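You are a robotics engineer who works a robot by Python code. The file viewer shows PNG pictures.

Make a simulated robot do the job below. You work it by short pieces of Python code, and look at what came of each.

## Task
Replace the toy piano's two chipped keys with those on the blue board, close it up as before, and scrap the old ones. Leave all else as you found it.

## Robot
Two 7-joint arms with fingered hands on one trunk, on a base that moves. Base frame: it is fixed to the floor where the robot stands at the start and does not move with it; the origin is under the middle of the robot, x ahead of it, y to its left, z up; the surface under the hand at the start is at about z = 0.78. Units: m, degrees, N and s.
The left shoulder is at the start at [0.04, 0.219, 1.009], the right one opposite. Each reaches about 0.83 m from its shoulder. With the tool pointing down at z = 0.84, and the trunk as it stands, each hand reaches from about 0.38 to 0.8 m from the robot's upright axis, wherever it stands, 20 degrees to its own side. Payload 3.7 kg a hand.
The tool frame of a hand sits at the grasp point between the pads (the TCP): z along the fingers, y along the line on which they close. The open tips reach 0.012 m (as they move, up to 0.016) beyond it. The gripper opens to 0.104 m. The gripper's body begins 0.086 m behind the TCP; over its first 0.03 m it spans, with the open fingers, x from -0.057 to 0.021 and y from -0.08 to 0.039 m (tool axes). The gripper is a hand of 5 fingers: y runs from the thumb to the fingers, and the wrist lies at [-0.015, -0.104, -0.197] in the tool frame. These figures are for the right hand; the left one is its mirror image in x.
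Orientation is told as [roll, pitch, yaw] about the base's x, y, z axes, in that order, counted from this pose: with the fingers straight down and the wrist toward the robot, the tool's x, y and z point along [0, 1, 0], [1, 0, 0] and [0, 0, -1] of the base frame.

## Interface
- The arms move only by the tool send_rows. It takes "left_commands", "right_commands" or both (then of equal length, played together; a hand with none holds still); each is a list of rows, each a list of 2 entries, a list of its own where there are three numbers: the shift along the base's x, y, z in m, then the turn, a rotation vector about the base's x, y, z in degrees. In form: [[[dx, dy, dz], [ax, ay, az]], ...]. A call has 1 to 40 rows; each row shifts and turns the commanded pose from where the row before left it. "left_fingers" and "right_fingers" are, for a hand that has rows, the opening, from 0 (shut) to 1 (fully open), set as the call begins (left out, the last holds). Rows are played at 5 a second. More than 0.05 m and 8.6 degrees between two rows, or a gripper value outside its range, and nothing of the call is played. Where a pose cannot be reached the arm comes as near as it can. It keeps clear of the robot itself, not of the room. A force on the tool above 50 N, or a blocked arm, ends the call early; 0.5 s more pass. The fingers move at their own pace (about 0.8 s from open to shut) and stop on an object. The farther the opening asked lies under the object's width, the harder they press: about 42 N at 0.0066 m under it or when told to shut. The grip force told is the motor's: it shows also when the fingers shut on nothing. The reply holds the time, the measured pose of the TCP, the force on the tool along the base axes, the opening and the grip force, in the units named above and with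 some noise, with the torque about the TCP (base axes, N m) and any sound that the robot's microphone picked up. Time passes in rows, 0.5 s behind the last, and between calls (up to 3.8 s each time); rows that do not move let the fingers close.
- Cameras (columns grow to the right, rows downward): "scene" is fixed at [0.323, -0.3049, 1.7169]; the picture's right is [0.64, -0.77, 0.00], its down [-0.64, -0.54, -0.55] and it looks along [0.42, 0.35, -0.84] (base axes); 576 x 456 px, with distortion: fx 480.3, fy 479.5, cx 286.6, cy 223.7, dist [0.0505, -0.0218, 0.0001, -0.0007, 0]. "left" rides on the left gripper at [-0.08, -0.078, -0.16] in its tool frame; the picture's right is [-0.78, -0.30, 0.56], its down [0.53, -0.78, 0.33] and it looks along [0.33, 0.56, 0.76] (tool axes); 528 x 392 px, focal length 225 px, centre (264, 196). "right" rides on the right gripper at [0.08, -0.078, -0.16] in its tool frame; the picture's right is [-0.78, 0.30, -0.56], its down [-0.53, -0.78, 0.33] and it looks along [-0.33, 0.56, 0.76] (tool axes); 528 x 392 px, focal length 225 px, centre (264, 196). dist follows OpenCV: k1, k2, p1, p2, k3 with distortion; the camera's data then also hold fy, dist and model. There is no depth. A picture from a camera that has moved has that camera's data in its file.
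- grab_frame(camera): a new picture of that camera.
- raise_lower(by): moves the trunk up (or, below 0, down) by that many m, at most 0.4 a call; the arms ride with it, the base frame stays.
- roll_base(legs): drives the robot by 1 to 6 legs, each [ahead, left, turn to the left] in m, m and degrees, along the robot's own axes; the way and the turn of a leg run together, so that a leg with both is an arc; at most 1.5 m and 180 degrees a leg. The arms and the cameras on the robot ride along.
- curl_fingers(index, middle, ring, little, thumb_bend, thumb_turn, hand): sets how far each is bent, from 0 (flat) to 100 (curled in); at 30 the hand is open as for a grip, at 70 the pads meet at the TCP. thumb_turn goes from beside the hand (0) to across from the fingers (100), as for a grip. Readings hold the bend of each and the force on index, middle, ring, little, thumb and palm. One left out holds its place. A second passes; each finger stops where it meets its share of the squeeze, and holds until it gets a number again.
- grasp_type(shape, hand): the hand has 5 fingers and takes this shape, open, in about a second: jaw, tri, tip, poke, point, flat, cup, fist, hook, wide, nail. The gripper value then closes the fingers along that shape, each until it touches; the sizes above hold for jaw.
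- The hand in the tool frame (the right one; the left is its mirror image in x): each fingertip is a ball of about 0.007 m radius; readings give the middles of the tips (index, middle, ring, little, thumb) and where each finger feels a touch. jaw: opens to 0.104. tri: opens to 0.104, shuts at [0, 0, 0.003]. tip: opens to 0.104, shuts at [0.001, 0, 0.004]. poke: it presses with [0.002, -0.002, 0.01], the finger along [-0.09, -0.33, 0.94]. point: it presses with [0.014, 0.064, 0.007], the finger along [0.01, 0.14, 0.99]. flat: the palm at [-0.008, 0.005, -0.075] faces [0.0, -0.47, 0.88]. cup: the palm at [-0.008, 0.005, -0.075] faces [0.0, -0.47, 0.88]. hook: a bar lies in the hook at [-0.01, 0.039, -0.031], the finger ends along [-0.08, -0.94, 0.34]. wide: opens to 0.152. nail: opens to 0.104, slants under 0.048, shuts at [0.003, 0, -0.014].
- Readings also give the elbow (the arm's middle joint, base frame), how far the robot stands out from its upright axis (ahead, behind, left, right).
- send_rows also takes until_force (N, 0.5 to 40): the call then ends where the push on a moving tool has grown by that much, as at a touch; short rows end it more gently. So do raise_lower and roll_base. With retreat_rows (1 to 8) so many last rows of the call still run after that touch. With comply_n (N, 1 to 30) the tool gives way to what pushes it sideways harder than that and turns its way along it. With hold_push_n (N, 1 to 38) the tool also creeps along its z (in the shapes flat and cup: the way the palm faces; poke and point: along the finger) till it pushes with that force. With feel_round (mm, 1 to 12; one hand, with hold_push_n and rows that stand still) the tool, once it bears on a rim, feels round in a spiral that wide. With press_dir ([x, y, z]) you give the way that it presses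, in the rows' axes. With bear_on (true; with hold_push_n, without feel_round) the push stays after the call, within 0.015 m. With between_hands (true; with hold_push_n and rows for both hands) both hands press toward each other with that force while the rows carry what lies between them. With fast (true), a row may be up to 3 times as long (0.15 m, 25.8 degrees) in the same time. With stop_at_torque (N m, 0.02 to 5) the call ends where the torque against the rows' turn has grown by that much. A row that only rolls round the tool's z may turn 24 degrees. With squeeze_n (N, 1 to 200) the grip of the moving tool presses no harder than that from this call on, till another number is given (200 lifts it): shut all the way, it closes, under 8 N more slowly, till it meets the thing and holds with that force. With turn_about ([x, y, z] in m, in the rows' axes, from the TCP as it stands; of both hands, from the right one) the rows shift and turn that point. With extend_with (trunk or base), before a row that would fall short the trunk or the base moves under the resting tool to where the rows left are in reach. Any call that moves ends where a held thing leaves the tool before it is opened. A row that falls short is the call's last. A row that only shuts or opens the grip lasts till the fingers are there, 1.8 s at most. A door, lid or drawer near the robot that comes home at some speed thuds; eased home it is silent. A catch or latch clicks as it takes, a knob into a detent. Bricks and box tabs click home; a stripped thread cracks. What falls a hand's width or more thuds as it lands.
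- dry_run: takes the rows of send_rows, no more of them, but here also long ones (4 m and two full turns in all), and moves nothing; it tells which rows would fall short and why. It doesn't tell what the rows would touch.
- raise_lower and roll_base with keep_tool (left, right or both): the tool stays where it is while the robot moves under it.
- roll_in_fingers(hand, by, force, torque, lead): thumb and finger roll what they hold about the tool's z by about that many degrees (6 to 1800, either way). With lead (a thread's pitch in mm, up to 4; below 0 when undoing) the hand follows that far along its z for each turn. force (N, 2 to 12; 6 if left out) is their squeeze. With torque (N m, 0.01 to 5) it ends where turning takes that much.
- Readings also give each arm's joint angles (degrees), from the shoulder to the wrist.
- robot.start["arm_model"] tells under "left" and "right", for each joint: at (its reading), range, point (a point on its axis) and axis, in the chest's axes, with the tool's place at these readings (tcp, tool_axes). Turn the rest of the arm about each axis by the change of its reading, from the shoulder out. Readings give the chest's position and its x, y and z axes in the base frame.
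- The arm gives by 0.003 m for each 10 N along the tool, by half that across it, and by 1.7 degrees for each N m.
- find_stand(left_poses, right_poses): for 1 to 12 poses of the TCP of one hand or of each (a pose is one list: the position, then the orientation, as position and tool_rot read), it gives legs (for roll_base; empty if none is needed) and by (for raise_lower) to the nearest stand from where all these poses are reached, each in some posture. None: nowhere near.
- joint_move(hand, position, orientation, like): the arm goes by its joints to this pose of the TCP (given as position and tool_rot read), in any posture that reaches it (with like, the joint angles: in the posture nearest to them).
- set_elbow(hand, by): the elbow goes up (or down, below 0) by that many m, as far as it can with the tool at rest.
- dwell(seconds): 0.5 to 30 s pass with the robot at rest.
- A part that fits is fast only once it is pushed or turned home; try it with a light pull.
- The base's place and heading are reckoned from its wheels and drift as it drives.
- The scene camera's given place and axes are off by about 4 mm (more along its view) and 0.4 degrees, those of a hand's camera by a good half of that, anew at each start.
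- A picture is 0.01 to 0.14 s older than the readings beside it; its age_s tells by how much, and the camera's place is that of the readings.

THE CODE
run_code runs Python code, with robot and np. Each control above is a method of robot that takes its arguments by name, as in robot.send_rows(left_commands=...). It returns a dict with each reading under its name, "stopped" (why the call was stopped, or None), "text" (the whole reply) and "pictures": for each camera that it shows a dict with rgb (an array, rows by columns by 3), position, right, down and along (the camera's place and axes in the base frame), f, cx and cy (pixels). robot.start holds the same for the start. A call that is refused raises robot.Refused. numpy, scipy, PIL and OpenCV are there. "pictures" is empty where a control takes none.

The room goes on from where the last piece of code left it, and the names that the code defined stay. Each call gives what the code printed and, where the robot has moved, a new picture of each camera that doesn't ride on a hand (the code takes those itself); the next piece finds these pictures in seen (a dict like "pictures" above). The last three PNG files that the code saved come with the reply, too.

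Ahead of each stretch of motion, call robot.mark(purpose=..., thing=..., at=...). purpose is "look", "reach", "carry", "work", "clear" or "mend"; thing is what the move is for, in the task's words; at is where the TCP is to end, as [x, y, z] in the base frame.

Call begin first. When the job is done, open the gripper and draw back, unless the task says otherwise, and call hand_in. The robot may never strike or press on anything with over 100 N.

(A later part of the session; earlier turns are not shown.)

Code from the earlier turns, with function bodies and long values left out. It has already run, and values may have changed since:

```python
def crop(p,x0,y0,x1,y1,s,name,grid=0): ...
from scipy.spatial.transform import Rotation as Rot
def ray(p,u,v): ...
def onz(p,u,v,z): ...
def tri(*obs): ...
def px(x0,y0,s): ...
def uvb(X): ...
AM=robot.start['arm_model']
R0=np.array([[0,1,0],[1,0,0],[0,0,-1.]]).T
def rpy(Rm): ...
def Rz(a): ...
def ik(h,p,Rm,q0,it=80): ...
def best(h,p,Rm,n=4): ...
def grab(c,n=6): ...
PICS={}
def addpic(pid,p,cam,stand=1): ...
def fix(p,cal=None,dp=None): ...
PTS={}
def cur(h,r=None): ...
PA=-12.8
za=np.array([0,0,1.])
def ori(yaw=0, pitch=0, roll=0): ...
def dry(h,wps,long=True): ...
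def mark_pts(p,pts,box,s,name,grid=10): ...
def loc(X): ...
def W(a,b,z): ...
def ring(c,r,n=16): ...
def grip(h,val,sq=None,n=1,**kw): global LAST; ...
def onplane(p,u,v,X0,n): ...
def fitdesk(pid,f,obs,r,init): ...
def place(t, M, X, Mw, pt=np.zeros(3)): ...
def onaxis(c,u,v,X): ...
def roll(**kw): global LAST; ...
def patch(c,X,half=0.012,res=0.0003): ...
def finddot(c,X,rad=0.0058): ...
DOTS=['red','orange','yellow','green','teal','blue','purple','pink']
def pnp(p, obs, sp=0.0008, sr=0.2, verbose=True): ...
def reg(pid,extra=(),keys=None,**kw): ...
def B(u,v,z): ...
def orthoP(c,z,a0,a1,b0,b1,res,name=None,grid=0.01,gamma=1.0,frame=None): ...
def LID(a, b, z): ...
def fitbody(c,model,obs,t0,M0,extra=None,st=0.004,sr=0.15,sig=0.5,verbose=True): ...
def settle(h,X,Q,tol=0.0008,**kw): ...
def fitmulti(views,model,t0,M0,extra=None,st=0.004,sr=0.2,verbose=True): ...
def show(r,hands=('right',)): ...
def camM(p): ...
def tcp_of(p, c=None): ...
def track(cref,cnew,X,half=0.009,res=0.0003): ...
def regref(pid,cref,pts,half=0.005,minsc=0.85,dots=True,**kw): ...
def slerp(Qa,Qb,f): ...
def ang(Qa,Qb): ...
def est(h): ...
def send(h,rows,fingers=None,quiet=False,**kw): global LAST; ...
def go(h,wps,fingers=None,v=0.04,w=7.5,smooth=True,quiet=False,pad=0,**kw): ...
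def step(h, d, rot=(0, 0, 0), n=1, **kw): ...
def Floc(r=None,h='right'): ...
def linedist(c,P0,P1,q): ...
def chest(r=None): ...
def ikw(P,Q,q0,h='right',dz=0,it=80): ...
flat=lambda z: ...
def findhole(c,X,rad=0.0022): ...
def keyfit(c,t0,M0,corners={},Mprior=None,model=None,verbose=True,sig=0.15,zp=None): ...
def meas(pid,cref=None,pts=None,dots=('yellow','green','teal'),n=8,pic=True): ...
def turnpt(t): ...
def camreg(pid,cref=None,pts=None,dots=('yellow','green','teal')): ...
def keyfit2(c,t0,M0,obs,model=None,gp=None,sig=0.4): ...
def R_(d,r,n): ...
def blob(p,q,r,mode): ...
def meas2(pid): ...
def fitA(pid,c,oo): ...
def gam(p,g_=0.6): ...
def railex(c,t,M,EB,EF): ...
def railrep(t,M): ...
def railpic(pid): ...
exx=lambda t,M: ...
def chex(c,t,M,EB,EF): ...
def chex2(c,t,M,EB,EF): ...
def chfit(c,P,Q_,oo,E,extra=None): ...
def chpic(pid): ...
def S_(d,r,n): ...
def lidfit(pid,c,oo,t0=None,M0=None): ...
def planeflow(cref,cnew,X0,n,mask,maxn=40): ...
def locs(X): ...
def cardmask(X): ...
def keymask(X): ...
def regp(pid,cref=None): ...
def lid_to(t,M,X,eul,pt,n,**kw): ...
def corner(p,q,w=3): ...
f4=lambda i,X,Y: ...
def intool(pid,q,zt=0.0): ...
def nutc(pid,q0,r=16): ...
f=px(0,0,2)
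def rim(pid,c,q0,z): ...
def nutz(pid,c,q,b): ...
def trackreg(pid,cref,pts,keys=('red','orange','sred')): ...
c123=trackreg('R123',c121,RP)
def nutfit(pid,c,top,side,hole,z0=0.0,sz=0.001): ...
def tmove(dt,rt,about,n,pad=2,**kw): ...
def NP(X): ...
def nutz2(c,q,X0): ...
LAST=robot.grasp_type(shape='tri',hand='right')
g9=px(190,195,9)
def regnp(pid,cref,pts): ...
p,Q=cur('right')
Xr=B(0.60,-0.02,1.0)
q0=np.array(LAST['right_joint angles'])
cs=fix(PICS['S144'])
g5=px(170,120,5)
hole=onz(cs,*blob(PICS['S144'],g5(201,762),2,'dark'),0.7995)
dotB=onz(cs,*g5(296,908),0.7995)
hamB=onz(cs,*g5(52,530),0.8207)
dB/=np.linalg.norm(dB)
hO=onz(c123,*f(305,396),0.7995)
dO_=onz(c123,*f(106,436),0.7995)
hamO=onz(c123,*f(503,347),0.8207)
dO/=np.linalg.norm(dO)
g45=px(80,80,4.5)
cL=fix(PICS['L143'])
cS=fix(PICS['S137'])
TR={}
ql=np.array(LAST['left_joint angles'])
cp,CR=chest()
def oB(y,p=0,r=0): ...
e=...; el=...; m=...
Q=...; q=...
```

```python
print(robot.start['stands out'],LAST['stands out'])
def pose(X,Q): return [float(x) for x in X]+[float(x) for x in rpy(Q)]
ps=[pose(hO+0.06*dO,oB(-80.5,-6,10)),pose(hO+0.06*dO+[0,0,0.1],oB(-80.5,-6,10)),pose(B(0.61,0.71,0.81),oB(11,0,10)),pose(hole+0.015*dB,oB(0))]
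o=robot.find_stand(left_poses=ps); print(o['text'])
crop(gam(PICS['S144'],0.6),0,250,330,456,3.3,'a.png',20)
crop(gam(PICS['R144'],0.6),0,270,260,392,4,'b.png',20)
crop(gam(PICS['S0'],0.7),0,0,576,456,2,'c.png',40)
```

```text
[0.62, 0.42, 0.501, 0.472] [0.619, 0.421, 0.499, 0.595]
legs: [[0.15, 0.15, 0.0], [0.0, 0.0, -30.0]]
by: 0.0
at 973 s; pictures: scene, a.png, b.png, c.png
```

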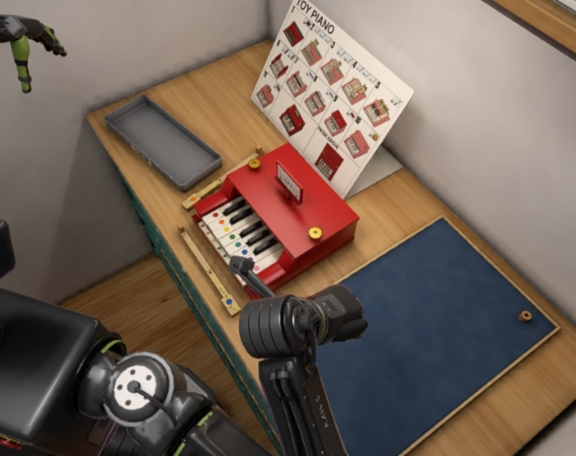

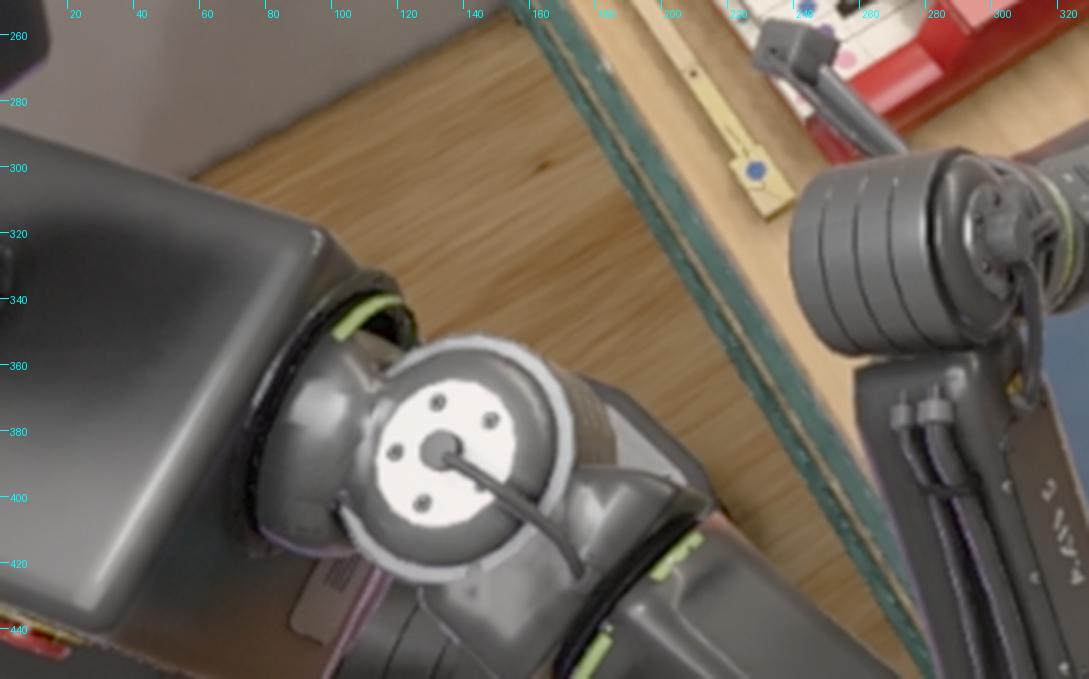

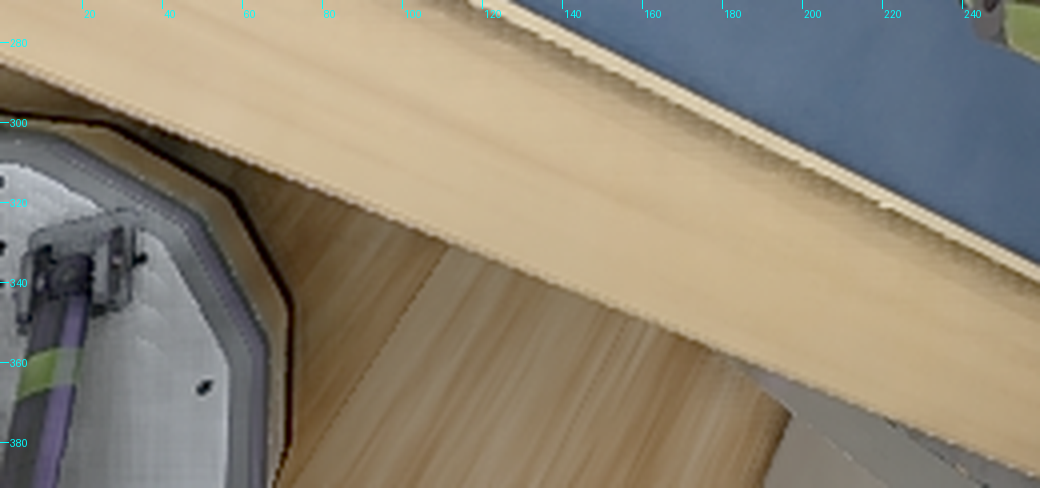

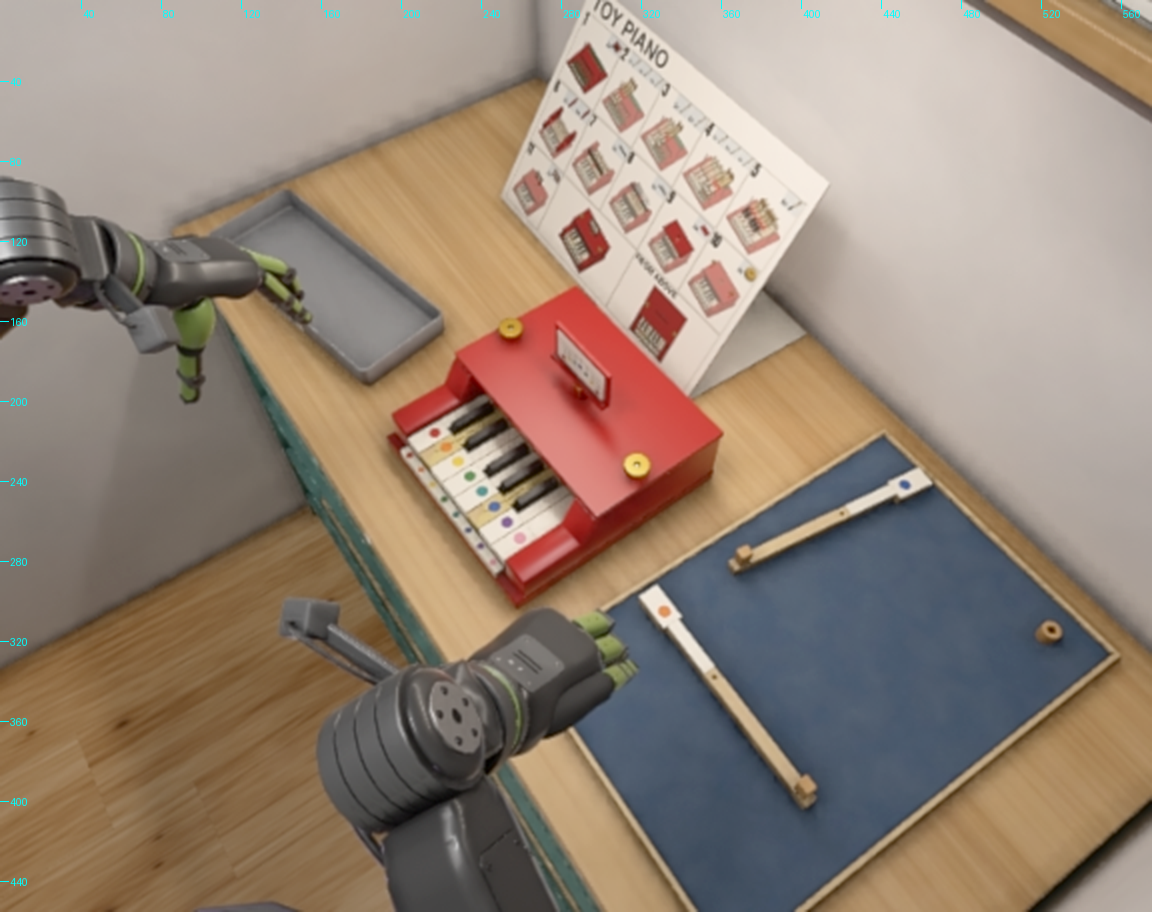

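```python
c=fix(PICS['R144']); ax=np.array([0.2126,0.1507,0])
for z in (0.03,0.1,0.2):
    print(z,[ (np.round(np.linalg.norm((onz(c,*q,z)-ax)[:2]),3), np.round(np.degrees(np.arctan2(*(onz(c,*q,z)-ax)[1::-1]))-22.6)) for q in ((0,297),(25,300),(57,317),(72,345),(72,380),(67,392))])
for z in (0.1,0.15,0.2):
    print('scene',z,[ (np.round(np.linalg.norm((onz(cs,*q,z)-ax)[:2]),3), np.round(np.degrees(np.arctan2(*(onz(cs,*q,z)-ax)[1::-1]))-22.6)) for q in ((176,363),(190,368),(213,389),(218,403))])
cp0,CR0=chest()
def ikturn(X,Q,q0,h,dth,sh=(0,0)):
    Z=Rz(dth); c_=ax+Z@(cp0-ax)+np.r_[sh,0]; R_c=Z@CR0
    q,e,m,pts=ik(h,R_c.T@(X-c_),R_c.T@Q,q0,80); return np.round(q),round(e,4),round(m,1),uvb(R_c@pts[3]+c_)
for dth in (-15,-22,-30):
    print('turn',dth)
    for nm,X,Q in (('or',hO+0.06*dO,oB(-80.5,-6,10)),('or0',hO+0.06*dO,oB(-80.5,-6,0)),('tray',B(0.62,0.72,0.81),oB(11,0,10)),('blue',hole+0.015*dB,oB(0)),('tray2',B(0.59,0.66,0.81),oB(11))):
        print('  ',nm,*ikturn(X,Q,ql,'left',dth))
    Z=Rz(dth); print('   right elbow',uvb(ax+Z@(np.array(LAST['right_elbow'])-ax)),'hand',uvb(ax+Z@(np.array(LAST['right_position'])-ax)),'left hand',uvb(ax+Z@(np.array(LAST['left_position'])-ax)))
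```

```text
0.03 [(np.float64(0.257), np.float64(-18.0)), (np.float64(0.259), np.float64(-31.0)), (np.float64(0.259), np.float64(-56.0)), (np.float64(0.26), np.float64(-80.0)), (np.float64(0.265), np.float64(-103.0)), (np.float64(0.262), np.float64(-110.0))]
0.1 [(np.float64(0.259), np.float64(-21.0)), (np.float64(0.264), np.float64(-34.0)), (np.float64(0.267), np.float64(-56.0)), (np.float64(0.266), np.float64(-79.0)), (np.float64(0.266), np.float64(-100.0)), (np.float64(0.261), np.float64(-106.0))]
0.2 [(np.float64(0.264), np.float64(-26.0)), (np.float64(0.272), np.float64(-37.0)), (np.float64(0.277), np.float64(-57.0)), (np.float64(0.275), np.float64(-76.0)), (np.float64(0.269), np.float64(-95.0)), (np.float64(0.262), np.float64(-100.0))]
scene 0.1 [(np.float64(0.288), np.float64(6.0)), (np.float64(0.286), np.float64(-4.0)), (np.float64(0.273), np.float64(-26.0)), (np.float64(0.259), np.float64(-36.0))]
scene 0.15 [(np.float64(0.276), np.float64(3.0)), (np.float64(0.276), np.float64(-7.0)), (np.float64(0.269), np.float64(-29.0)), (np.float64(0.258), np.float64(-38.0))]
scene 0.2 [(np.float64(0.265), np.float64(0.0)), (np.float64(0.267), np.float64(-10.0)), (np.float64(0.266), np.float64(-32.0)), (np.float64(0.257), np.float64(-41.0))]
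turn -15
   or [ 81.   4. -52.  22.  95. -85. -93.] 0.0 20.1 [0.405 0.542 0.972]
   or0 [ 87.  -3. -54.   3.  96. -92. -96.] 0.023 1.0 [0.422 0.503 1.004]
   tray [ 76.  49. -68.  83.  58. -68.  19.] 0.0 47.3 [0.232 0.706 0.961]
   blue [ 94.  15. -95. 123.  53. -82.  90.] 0.0 21.4 [0.381 0.59  1.026]
   tray2 [ 73.  54. -66.  96.  64. -68.  29.] 0.0 47.4 [0.202 0.716 0.957]
   right elbow [ 0.309 -0.306  1.005] hand [ 0.527 -0.123  0.998] left hand [0.571 0.637 1.058]
turn -22
   or [ 75.  21. -54.  44.  99. -83. -82.] 0.0 32.3 [0.401 0.592 0.943]
   or0 [ 85.   6. -49.   8.  92. -94. -94.] 0.0018 5.5 [0.444 0.518 0.996]
   tray [ 73.  60. -66.  90.  59. -68.  22.] 0.0 47.2 [0.233 0.72  0.965]
   blue [ 95.  21. -97. 128.  53. -85.  95.] 0.0 16.4 [0.408 0.592 1.032]
   tray2 [ 69.  66. -63. 102.  64. -67.  32.] 0.0 42.0 [0.204 0.728 0.964]
   right elbow [ 0.246 -0.319  1.005] hand [ 0.485 -0.164  0.998] left hand [0.621 0.584 1.058]
turn -30
   or [ 70.  36. -53.  59. 101. -80. -75.] 0.0 34.6 [0.404 0.625 0.93 ]
   or0 [ 76.  29. -56.  42. 104. -90. -78.] 0.0 25.1 [0.434 0.592 0.952]
   tray [ 68.  74. -63.  97.  60. -66.  25.] 0.0 47.1 [0.233 0.731 0.977]
   blue [ 96.  29. -99. 134.  53. -88. 100.] 0.0 10.5 [0.439 0.592 1.036]
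   tray2 [ 63.  80. -60. 108.  67. -63.  35.] 0.0 35.6 [0.203 0.735 0.984]
   right elbow [ 0.173 -0.325  1.005] hand [ 0.431 -0.205  0.998] left hand [0.67  0.517 1.058]
at 973 s; pictures: none, as the robot has not moved
```

```python
for k in PICS:
    if k[0]=='R' and k[1:].rstrip('bc').isdigit() and 40<=int(k[1:].rstrip('bc'))<=80:
        P,Q=tcp_of(PICS[k]); print(k,uvb(P),np.round(Rot.from_matrix(Rz(15)@Q@R0.T).as_euler('xyz',degrees=True),1))
c=fix(PICS['R144']); print('fridge corner',uvb(onz(c,197,372,0.0)),uvb(onz(c,197,372,0.06)))
crop(gam(PICS['R144'],0.6),225,140,345,310,6,'a.png',10)
crop(gam(PICS['S144'],0.7),0,0,90,110,8,'b.png',10)
```

```text
R40 [ 0.771 -0.097  0.874] [  0.    0.  -10.5]
R41 [0.816 0.354 0.886] [-0.3  5.1  1.8]
R42 [0.818 0.353 0.841] [-0.1  5.   2.4]
R43 [0.818 0.352 0.841] [-0.1  4.9  2.3]
R44 [0.817 0.352 0.861] [0.1 5.2 2.2]
R45 [0.817 0.353 0.862] [-0.2  4.6  2.7]
R46 [0.817 0.353 0.856] [0.1 5.  1.8]
R47 [0.819 0.353 0.857] [0.  5.1 2. ]
R48 [0.818 0.353 0.852] [-0.2  3.9  1.7]
R49 [0.819 0.352 0.843] [0.  4.4 1.7]
R50 [0.817 0.352 0.846] [0.1 5.3 2.3]
R51 [0.816 0.353 0.855] [0.  5.2 2.3]
R52 [0.815 0.353 0.859] [0.2 7.  2.3]
R53 [0.813 0.354 0.858] [0.3 6.9 2.3]
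R54 [0.816 0.353 0.881] [ 0.1 10.5  2.3]
R55 [0.796 0.5   0.842] [ 3.5  2.  24.2]
R57 [ 0.692 -0.051  0.879] [-0.1  0.  -1. ]
R58 [ 0.69  -0.05   0.804] [-0.1 -5.6 -0.9]
R59 [ 0.691 -0.051  0.802] [-0.2 -5.7 -0.9]
R60 [ 0.691 -0.05   0.852] [-0.1 -5.7 -1. ]
R61 [0.723 0.347 0.868] [-0.2 -6.2 92. ]
R62 [0.72  0.348 0.856] [ 0.  -6.1 92.9]
R63 [0.719 0.348 0.846] [ 0.  -6.2 92.9]
R64 [0.721 0.35  0.846] [ -2.  -11.1  93.7]
R65 [0.719 0.346 0.842] [ -4.8 -10.9  94.5]
R66 [0.72  0.348 0.844] [ -5.6 -11.   95.2]
R67 [0.82  0.257 0.866] [0.2 5.2 2. ]
R68 [0.822 0.257 0.844] [0.  5.2 2.1]
R69 [0.822 0.257 0.844] [0.1 5.1 2.1]
R70 [0.822 0.256 0.85 ] [0.1 5.9 2. ]
R71 [0.819 0.257 0.852] [-0.   8.6  2. ]
R72 [0.819 0.258 0.895] [-0.2  9.3  2.4]
R73 [0.532 0.399 0.869] [ 0.3  7.  66.5]
R75 [0.893 0.052 0.839] [ -0.3  -0.2 -97.7]
R76 [0.895 0.048 0.803] [ -0.3  -0.2 -97.5]
R77 [0.895 0.048 0.803] [ -0.3  -0.2 -97.5]
R78 [0.894 0.047 0.852] [ -0.3  -0.1 -97.5]
R79 [0.726 0.254 0.868] [ 0.3  0.  92.2]
R80 [0.724 0.254 0.851] [ 0.1  0.1 92.2]
fridge corner [ 0.404 -0.465  0.   ] [ 0.41  -0.438  0.06 ]
at 973 s; pictures: a.png, b.png
```

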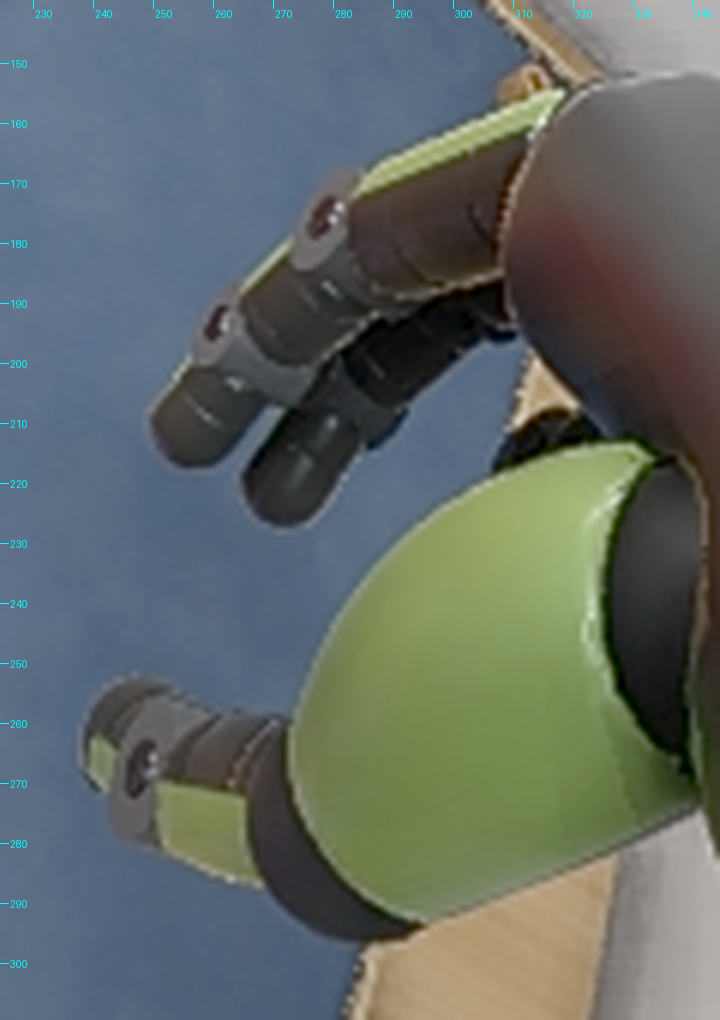

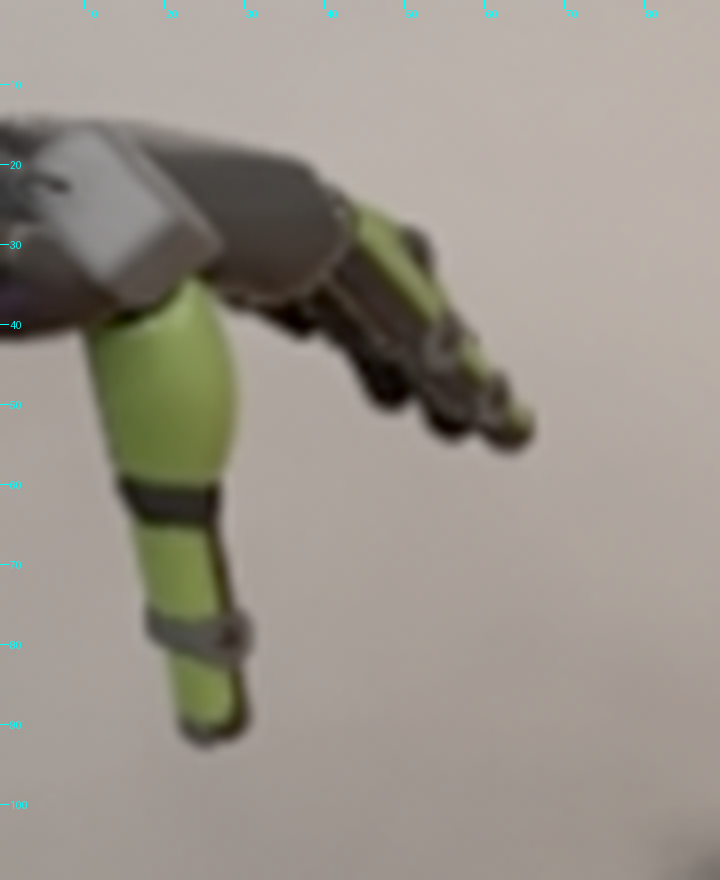

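```python
g6=px(225,140,6)
def onx(pid,q,x):
    c=fix(PICS[pid]); P,Q=tcp_of(PICS[pid]); d=Q.T@ray(c,*q); o=Q.T@(c['position']-P); return (o+d*(x-o[0])/d[0]).round(4)
print('tip',onx('R144',g6(196,425),0.0100),'mid tip',onx('R144',g6(287,485),-0.0085),'thumb tip',onx('R144',g6(135,725),0.0))
for x in (0.016,0.018,0.020):
    print(x,'DIP',onx('R144',g6(218,323),x),'PIP',onx('R144',g6(323,215),x),'| closed DIP',onx('R140',g9(575,160),x))
for x in (0.007,0.009,0.011): print(x,'thumb IP',onx('R144',g6(143,768),x),'closed',onx('R140',g9(577,510),x))
crop(gam(PICS['R140'],0.6),225,140,345,310,6,'a.png',10)
# side views of the right hand in the scene camera
print([k for k in PICS if k[0]=='S'])
crop(gam(PICS['S61'],0.7),170,100,340,270,6,'b.png',10)
```

```text
tip [0.01   0.0246 0.0042] mid tip [-0.0085  0.0251  0.0051] thumb tip [ 0.     -0.0182  0.0096]
0.016 DIP [ 0.016   0.0369 -0.0036] PIP [ 0.016   0.0475 -0.0248] | closed DIP [ 0.016   0.0162 -0.0036]
0.018 DIP [ 0.018   0.0335 -0.0083] PIP [ 0.018   0.0437 -0.0289] | closed DIP [ 0.018   0.0133 -0.0083]
0.02 DIP [ 0.02   0.03  -0.013] PIP [ 0.02    0.0399 -0.033 ] | closed DIP [ 0.02    0.0105 -0.013 ]
0.007 thumb IP [ 0.007  -0.0294 -0.011 ] closed [ 0.007  -0.0164 -0.0103]
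0.009 thumb IP [ 0.009  -0.0307 -0.0149] closed [ 0.009  -0.018  -0.0143]
0.011 thumb IP [ 0.011  -0.0319 -0.0189] closed [ 0.011  -0.0196 -0.0183]
['S0', 'Sx', 'S5', 'S23', 'S29', 'S36', 'S38', 'S44', 'S45', 'S46', 'S47', 'S48', 'S49', 'S51', 'S52', 'S53', 'S54', 'S55', 'S56', 'S57', 'S61', 'S63', 'S67', 'S70', 'S71', 'S72', 'S73', 'S74', 'S83', 'S84', 'S88', 'S102', 'S108', 'S109', 'S114', 'S115', 'S118', 'S119', 'S124', 'S125', 'S132', 'S133', 'S137', 'S144']
at 973 s; pictures: a.png, b.png
```

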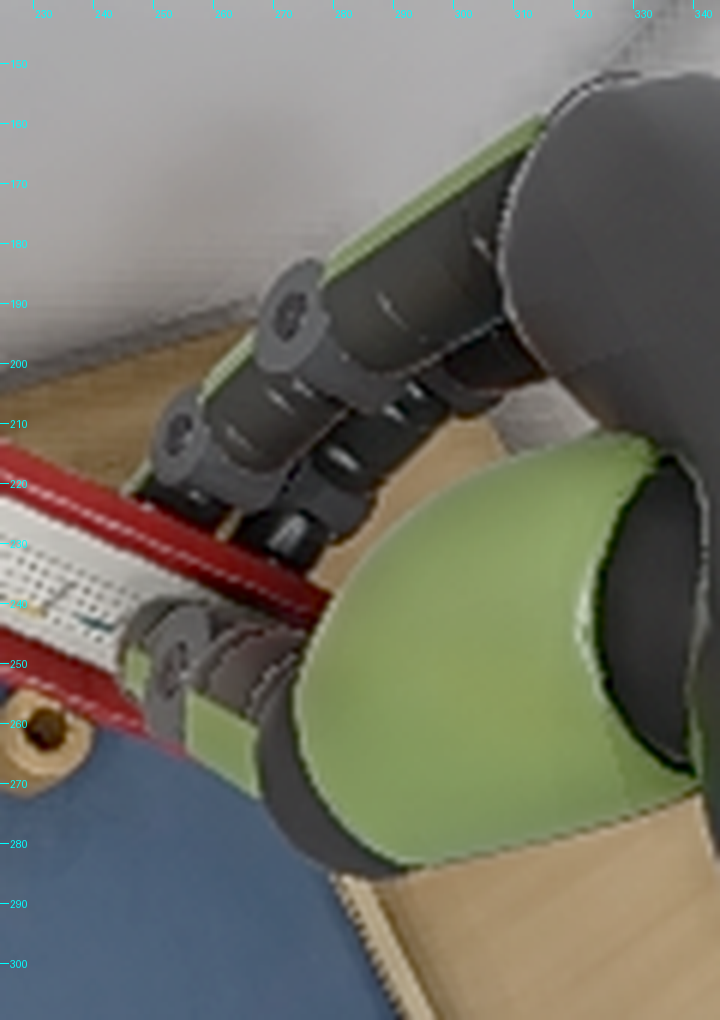

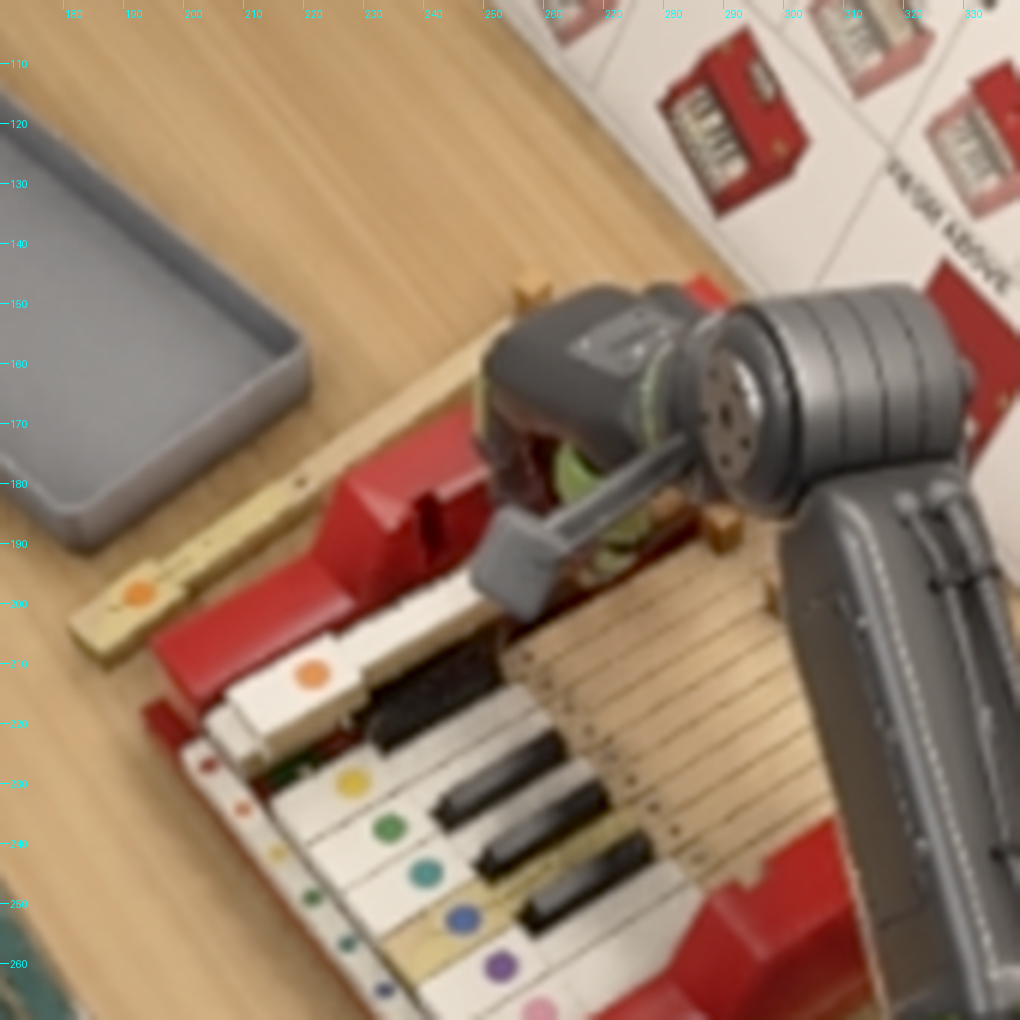

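```python
QB=oB(-0.3,-7,0); nB=np.cross(dB,za); print('toward piano',uvb(B(0,0,0)+nB))
XB=hole+0.015*dB-0.002*nB; XB[2]=0.7995
wps=[(B(0.505,0.34,0.91),slerp(cur('left')[1],QB,0.95)),(XB-0.002*nB+[0,0,0.04],QB,0.025)]
dry('left',wps+[(XB,QB)])
robot.mark(purpose='reach',thing='old blue key',at=[float(x) for x in XB])
LAST=robot.grasp_type(shape='tri',hand='left')
go('left',wps,fingers=0.20,v=0.042,pad=2); print(LAST['left_fingertips'])
addpic('L145',grab('left'),'left'); addpic('S145',grab('scene'),'scene'); c=fix(PICS['L145'])
mark_pts(gam(c,0.7),[hole,dotB,hamB,XB]+[NP(PTS[k]) for k in DOTS],(120,100,528,392),2.8,'a.png'); crop(PICS['S145'],120,170,300,340,5.5,'b.png',10)
```

```text
toward piano [ 1.    -0.005  0.   ]
every row is in reach
left fingertips at the last pose, as now bent (base frame): [[0.637, 0.12, 0.804], [0.643, 0.136, 0.803], [0.648, 0.152, 0.807], [0.647, 0.168, 0.826], [0.527, 0.156, 0.791]]
stopped: None t 978.5
  left pos [0.5822, 0.1411, 0.8381] loc [-0.2114  0.0032  0.8381] rot [0.2, -7.0, -15.6] F [0.06, -0.27, -0.09] gap 0.0215 grip 0.1 ff [0.0, 0.1, 0.0, 0.0, 0.1, 0.1]
   q [82.2, 2.2, -80.8, 118.8, 44.6, -89.9, 73.3] elbow(bench) [0.318 0.585 0.965] chest z 1.0044
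[[-0.0085, 0.0175, 0.0044], [0.008, 0.0167, 0.0036], [0.0245, -0.0076, -0.0548], [0.0365, -0.0079, -0.061], [-0.0006, -0.0194, 0.0025]]
at 979 s; pictures: scene, a.png, b.png
```

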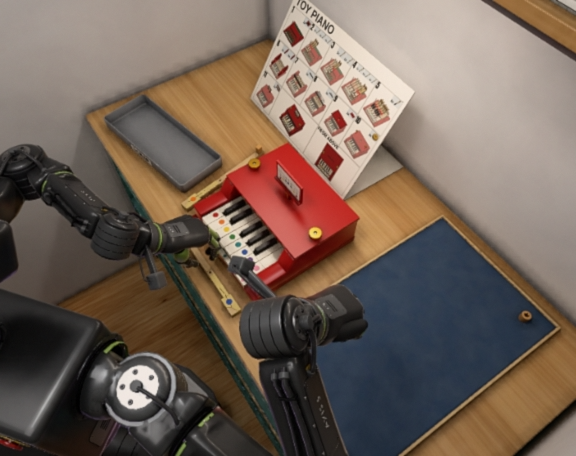

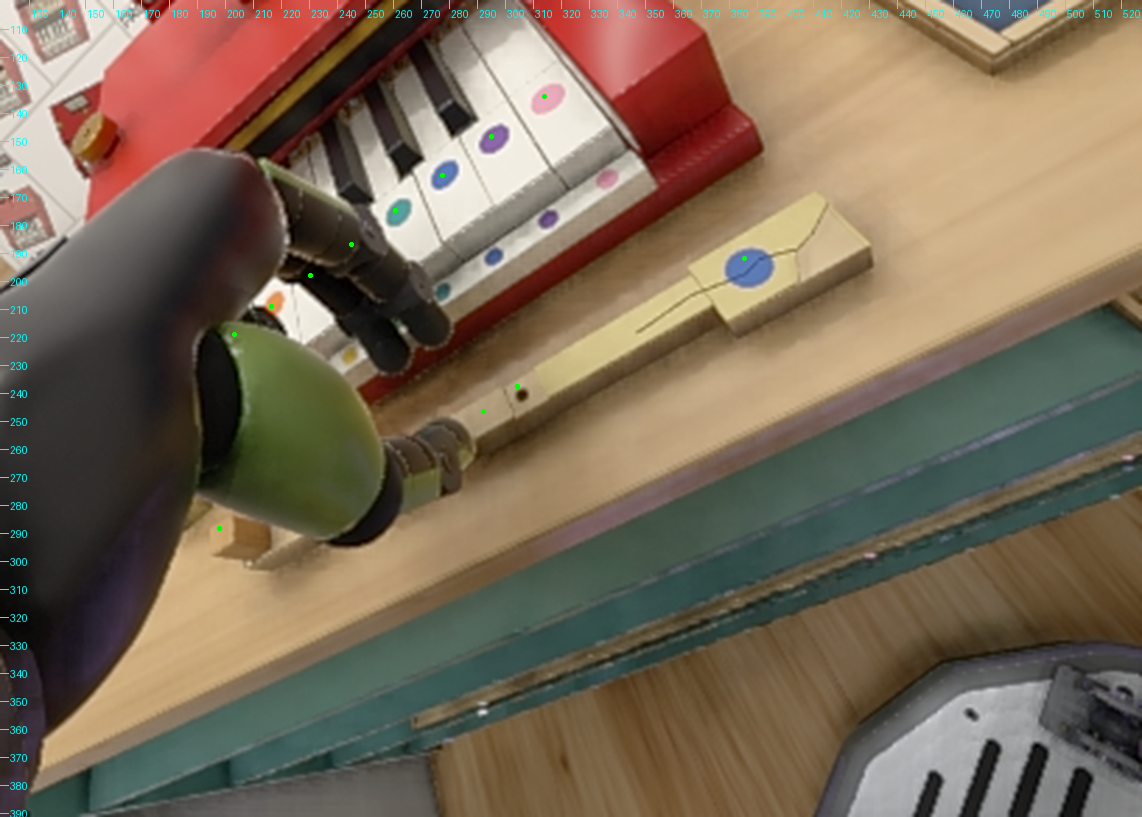

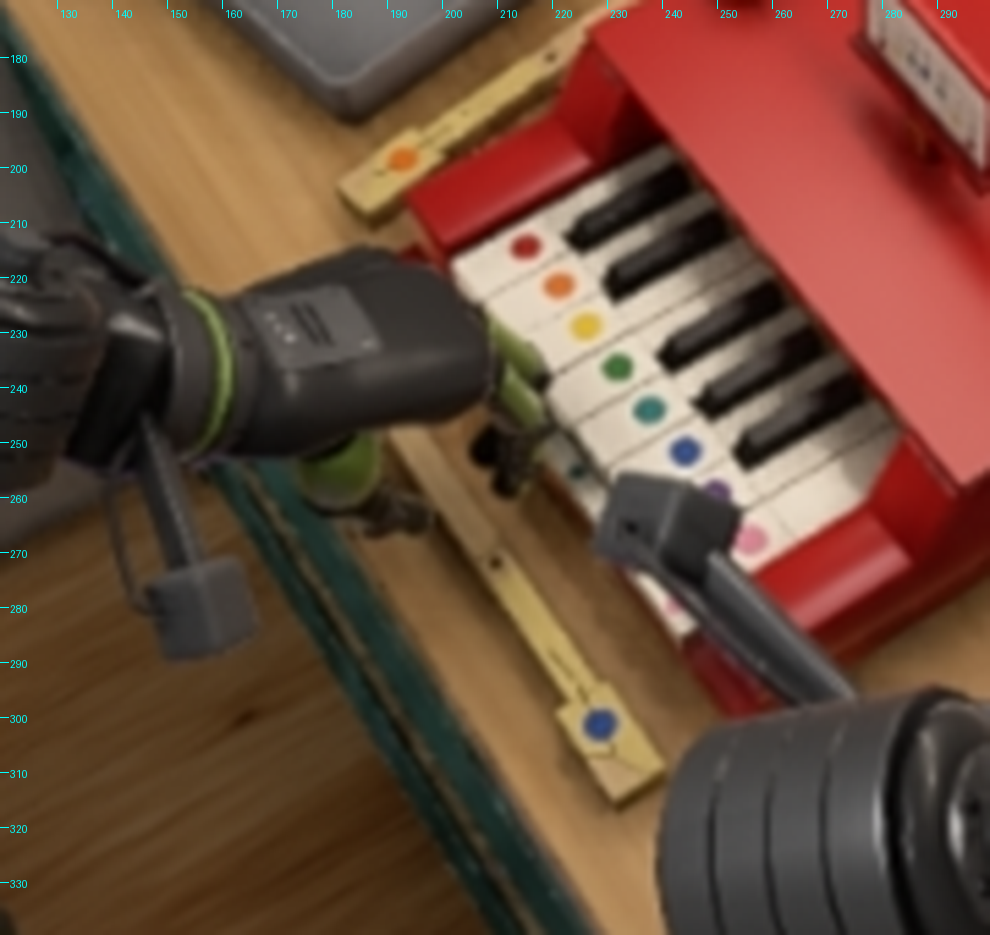

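```python
g28=px(120,100,2.8); c=fix(PICS['L145']); ex=[]
for k in ('teal','purple','pink'):
    q=finddot(c,NP(PTS[k]))
    if q is not None: ex.append((NP(PTS[k]),q,0.3))
ex.append((NP(PTS['spink']),g28(607,178),0.5)); ex.append((NP(W(0.0003,-0.1125,0.889)),g28(86,136),1.0))
cl=pnp(PICS['L145'],ex,sp=0.002,sr=0.4); cs=fix(PICS['S145']); g55=px(120,170,5.5)
P,Q=tcp_of(PICS['L145'],cl); print('cam tcp',uvb(P)*1,loc(P),rpy(Q))
hB,e=tri((cl,*g28(521,395)),(cs,*g55(495,563))); print('hole',loc(hB),e, 'on .7995',loc(onz(cl,*g28(521,395),0.7995)),loc(hole))
dB2,e=tri((cl,*g28(749,268)),(cs,*g55(600,724))); print('dot',loc(dB2),e)
T=np.array(LAST['left_fingertips']); 
mark_pts(gam(cl,0.6),[P+Q@t_ for t_ in T[[0,1,4]]],(230,190,320,285),10,'a.png')
Pr,Qr=cur('left'); mark_pts(gam(cs,0.7),[Pr+Qr@t_ for t_ in T[[0,1,4]]],(175,225,235,280),15,'b.png')
```

```text
pnp n=5 dpos [-0.2  1.5  0.8] drot [ 0.44 -0.04  0.41] err [  0.3   0.1   0.3   0.6 169.6]
cam tcp [0.525 0.287 0.84 ] [-0.2126  0.0037  0.8404] [  0.201   -7.1526 -16.1927]
hole [-0.2076 -0.0094  0.7939] [array([0.1, 0. ]), array([-0. , -0.2])] on .7995 [-0.2105 -0.011   0.7995] [-0.2086 -0.0126  0.7995]
dot [-0.2129 -0.092   0.7949] [array([-0.3, -0.1]), array([-0.1,  0.4])]
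at 979 s; pictures: a.png, b.png
```

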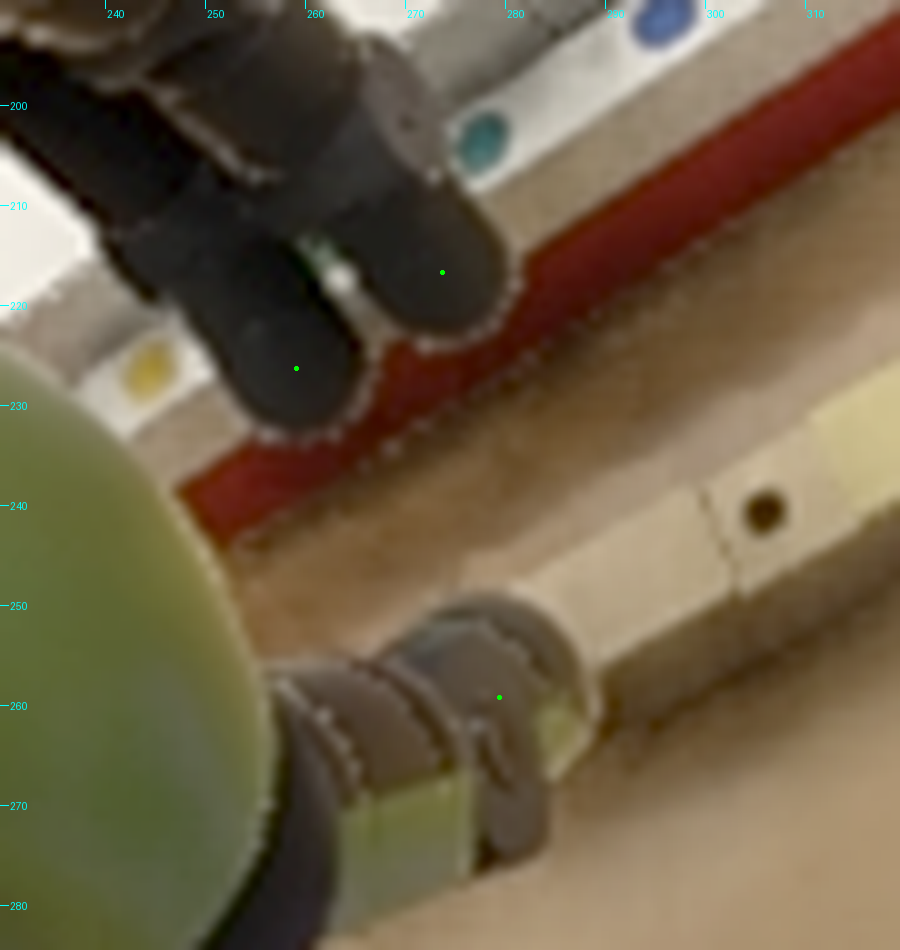

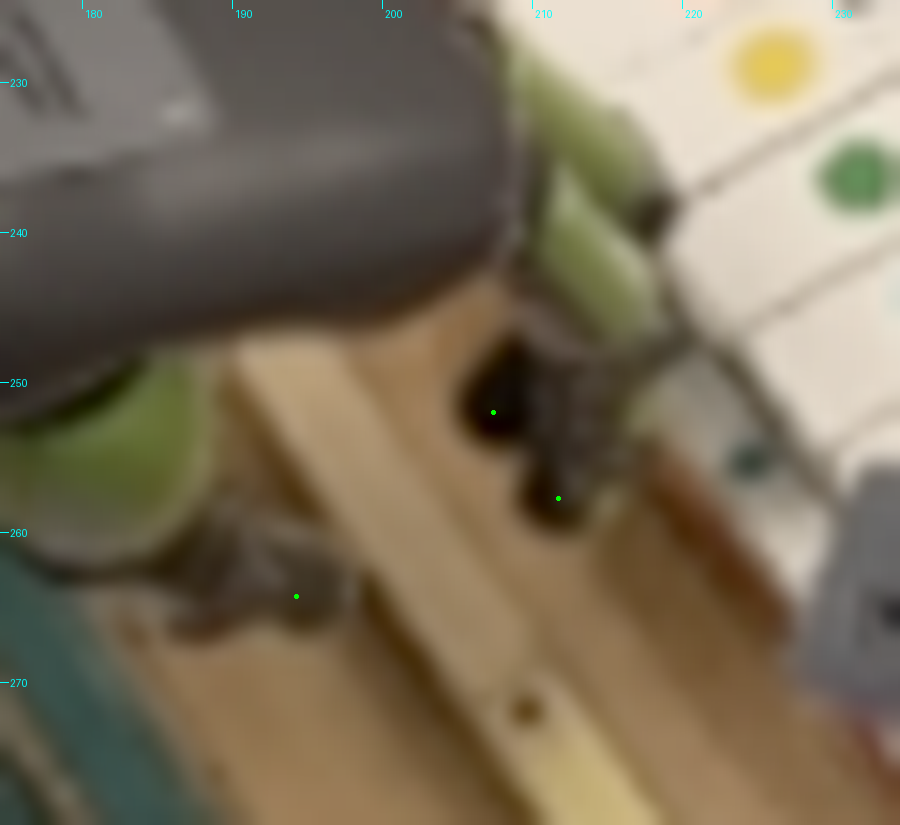

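```python
ex=ex[:-1]+[(NP(W(-0.161,b,0.8128)),g28(*q),0.5) for b,q in ((-0.0588,(548,218)),(-0.0352,(493,257)),(-0.0117,(442,291)),(0.0353,(349,354)))]
cl=pnp(PICS['L145'],ex,sp=0.002,sr=0.4)
P,Q=tcp_of(PICS['L145'],cl); print('cam tcp',loc(P),rpy(Q))
hB,e=tri((cl,*g28(521,395)),(cs,*g55(495,563))); print('hole',loc(hB),e, 'on .7995',loc(onz(cl,*g28(521,395),0.7995)),loc(hole))
dB2,e=tri((cl,*g28(749,268)),(cs,*g55(600,724))); print('dot',loc(dB2),e)
# the hole-to-dot length as a check of height
for z in (0.795,0.797,0.799,0.801):
    a=onz(cl,*g28(521,395),z); b=onz(cl,*g28(749,268),z); print(z,np.linalg.norm(a-b).round(4),loc(a))
print(uvb(tri((c123,*f(305,396)),(cs,*g55(551,58)))[0]),uvb(tri((c123,*f(106,436)),(cs,*g55(402,158)))[0]))
```

```text
pnp n=8 dpos [0.8 0.1 0.2] drot [ 0.08 -0.12 -0.13] err [0.2 0.2 0.1 0.5 0.2 0.4 0.1 0.4]
cam tcp [-0.2123  0.0031  0.8394] [ -0.0111  -7.0974 -15.5533]
hole [-0.2081 -0.0105  0.7948] [array([-0., -0.]), array([0. , 0.1])] on .7995 [-0.2106 -0.012   0.7995] [-0.2086 -0.0126  0.7995]
dot [-0.213  -0.0926  0.7966] [array([-0.2, -0.1]), array([-0.1,  0.3])]
0.795 0.0823 [-0.2082 -0.0106  0.795 ]
0.797 0.0815 [-0.2093 -0.0113  0.797 ]
0.799 0.0806 [-0.2103 -0.0119  0.799 ]
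0.801 0.0797 [-0.2114 -0.0125  0.801 ]
[0.673 0.478 0.794] [0.593 0.464 0.797]
at 979 s; pictures: none, as the robot has not moved
```

```python
print(loc(est('left')[0])-loc(cur('left')[0]))
send('left',S_([0.002,0,-0.032],[0,0,0],5))
send('left',R_([0.0005,0,-0.011],[0,0,0],5),until_force=2.5)
addpic('L146',grab('left'),'left'); crop(gam(PICS['L146'],0.6),215,170,335,285,8,'a.png',10)
addpic('S146',grab('scene'),'scene'); crop(gam(PICS['S146'],0.7),175,230,240,290,14,'b.png',10); print(Floc(h='left'))
```

```text
[-0.0004 -0.0005  0.0011]
stopped: None t 979.8
  left pos [0.5848, 0.1425, 0.8071] loc [-0.2092  0.0051  0.8071] rot [0.2, -7.0, -15.6] F [0.3, 0.1, 0.2] gap 0.0215 grip 0.1 ff [0.1, 0.0, 0.1, 0.1, 0.1, 0.1]
   q [79.0, 2.8, -84.6, 118.4, 40.0, -87.5, 73.8] elbow(bench) [0.314 0.582 0.946] chest z 1.0044
stopped: stopped in row 5 (left hand): the force on the tool changed by as much as was asked; the commanded pose now lies on the row's line, as far along as the tool got t 981.5
  left pos [0.5839, 0.1419, 0.8001] loc [-0.2099  0.0043  0.8001] rot [0.2, -7.1, -15.5] F [-1.6, 1.2, 0.9] gap 0.0216 grip 0.0 ff [0.1, 2.0, 0.0, 0.0, 0.0, 0.0]
   q [78.2, 2.9, -85.5, 118.4, 38.7, -87.2, 74.1] elbow(bench) [0.319 0.583 0.94 ] chest z 1.0044
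   touch [None, [0.0081, 0.042, -0.0078], None, None, None]
[-1.83  0.82  0.9 ]
at 982 s; pictures: scene, a.png, b.png
```

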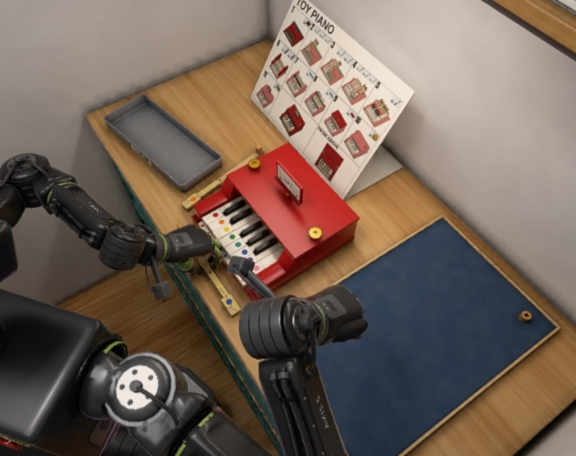

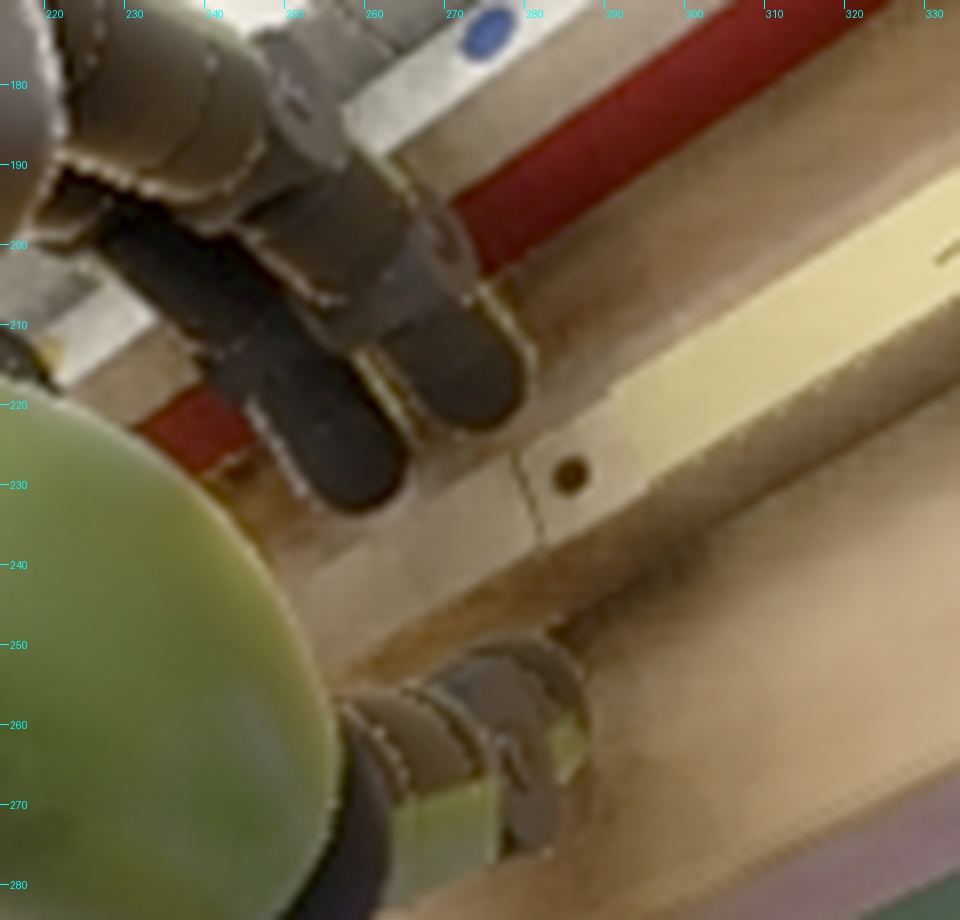

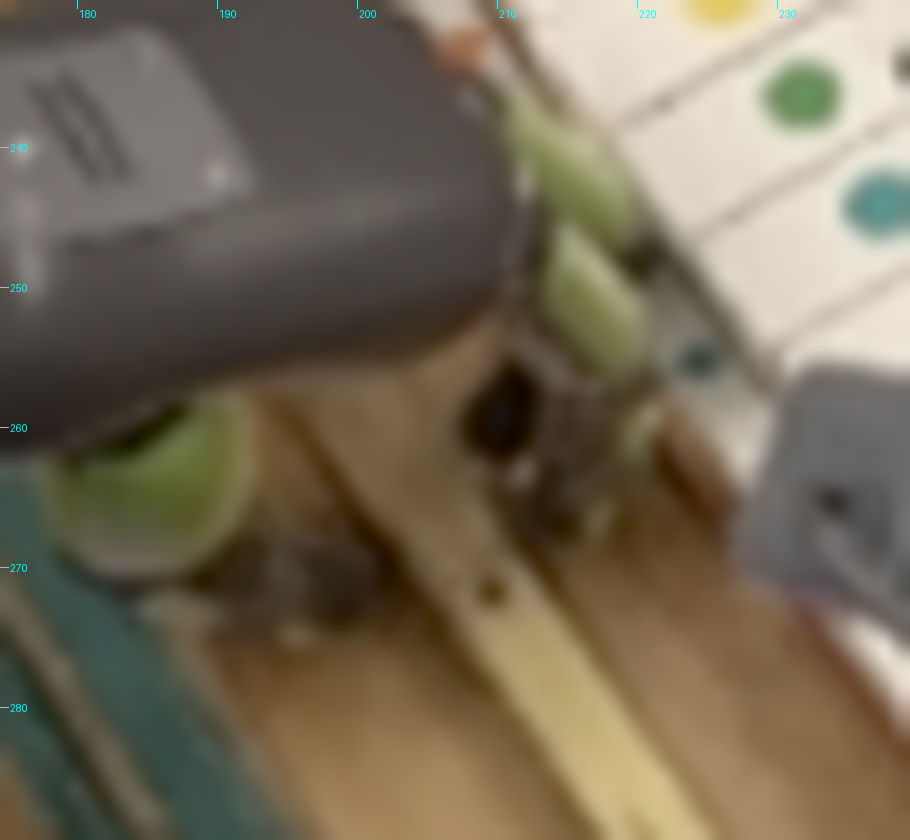

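```python
send('left',R_([-0.0022,0,-0.0035],[0,0,0],3),fingers=0.16,until_force=3)
grip('left',0,sq=8); print(Floc(h='left'))
addpic('L147',grab('left'),'left'); crop(gam(PICS['L147'],0.6),215,170,335,285,8,'a.png',10)
```

```text
stopped: stopped in row 3 (left hand): the force on the tool changed by as much as was asked; the commanded pose now lies on the row's line, as far along as the tool got t 982.7
  left pos [0.5833, 0.1403, 0.8026] loc [-0.2101  0.0027  0.8026] rot [0.0, -7.2, -15.7] F [1.1, -0.5, 6.0] gap 0.0155 grip 11.4 ff [2.3, 3.2, 0.0, 0.0, 4.1, 0.0]
   q [78.3, 2.9, -85.2, 118.4, 38.8, -87.2, 73.9] elbow(bench) [0.314 0.583 0.941] chest z 1.0044
   touch [[-0.0094, 0.0066, 0.0082], [0.0068, 0.0066, 0.0083], None, None, [0.0018, -0.0053, 0.0069]]
stopped: None t 983.4
  left pos [0.5829, 0.1404, 0.8031] loc [-0.2106  0.0027  0.8031] rot [0.0, -7.2, -15.7] F [-1.07, 0.71, 7.67] gap 0.0131 grip 8.5 ff [2.2, 1.3, 0.0, 0.0, 6.2, 0.0]
   q [78.3, 2.9, -85.2, 118.4, 38.9, -87.2, 73.9] elbow(bench) [0.314 0.583 0.941] chest z 1.0044
   touch [[-0.008, 0.0077, 0.0083], [0.007, 0.0076, 0.0089], None, None, [0.001, -0.0042, 0.0069]]
   tips [[-0.008, 0.0094, 0.0027], [0.0091, 0.0113, 0.0025], [0.0247, -0.0065, -0.0644], [0.0369, -0.0056, -0.0705], [-0.0011, -0.0051, -0.0006]]
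[-1.2   0.46  7.67]
at 983 s; pictures: scene, a.png
```

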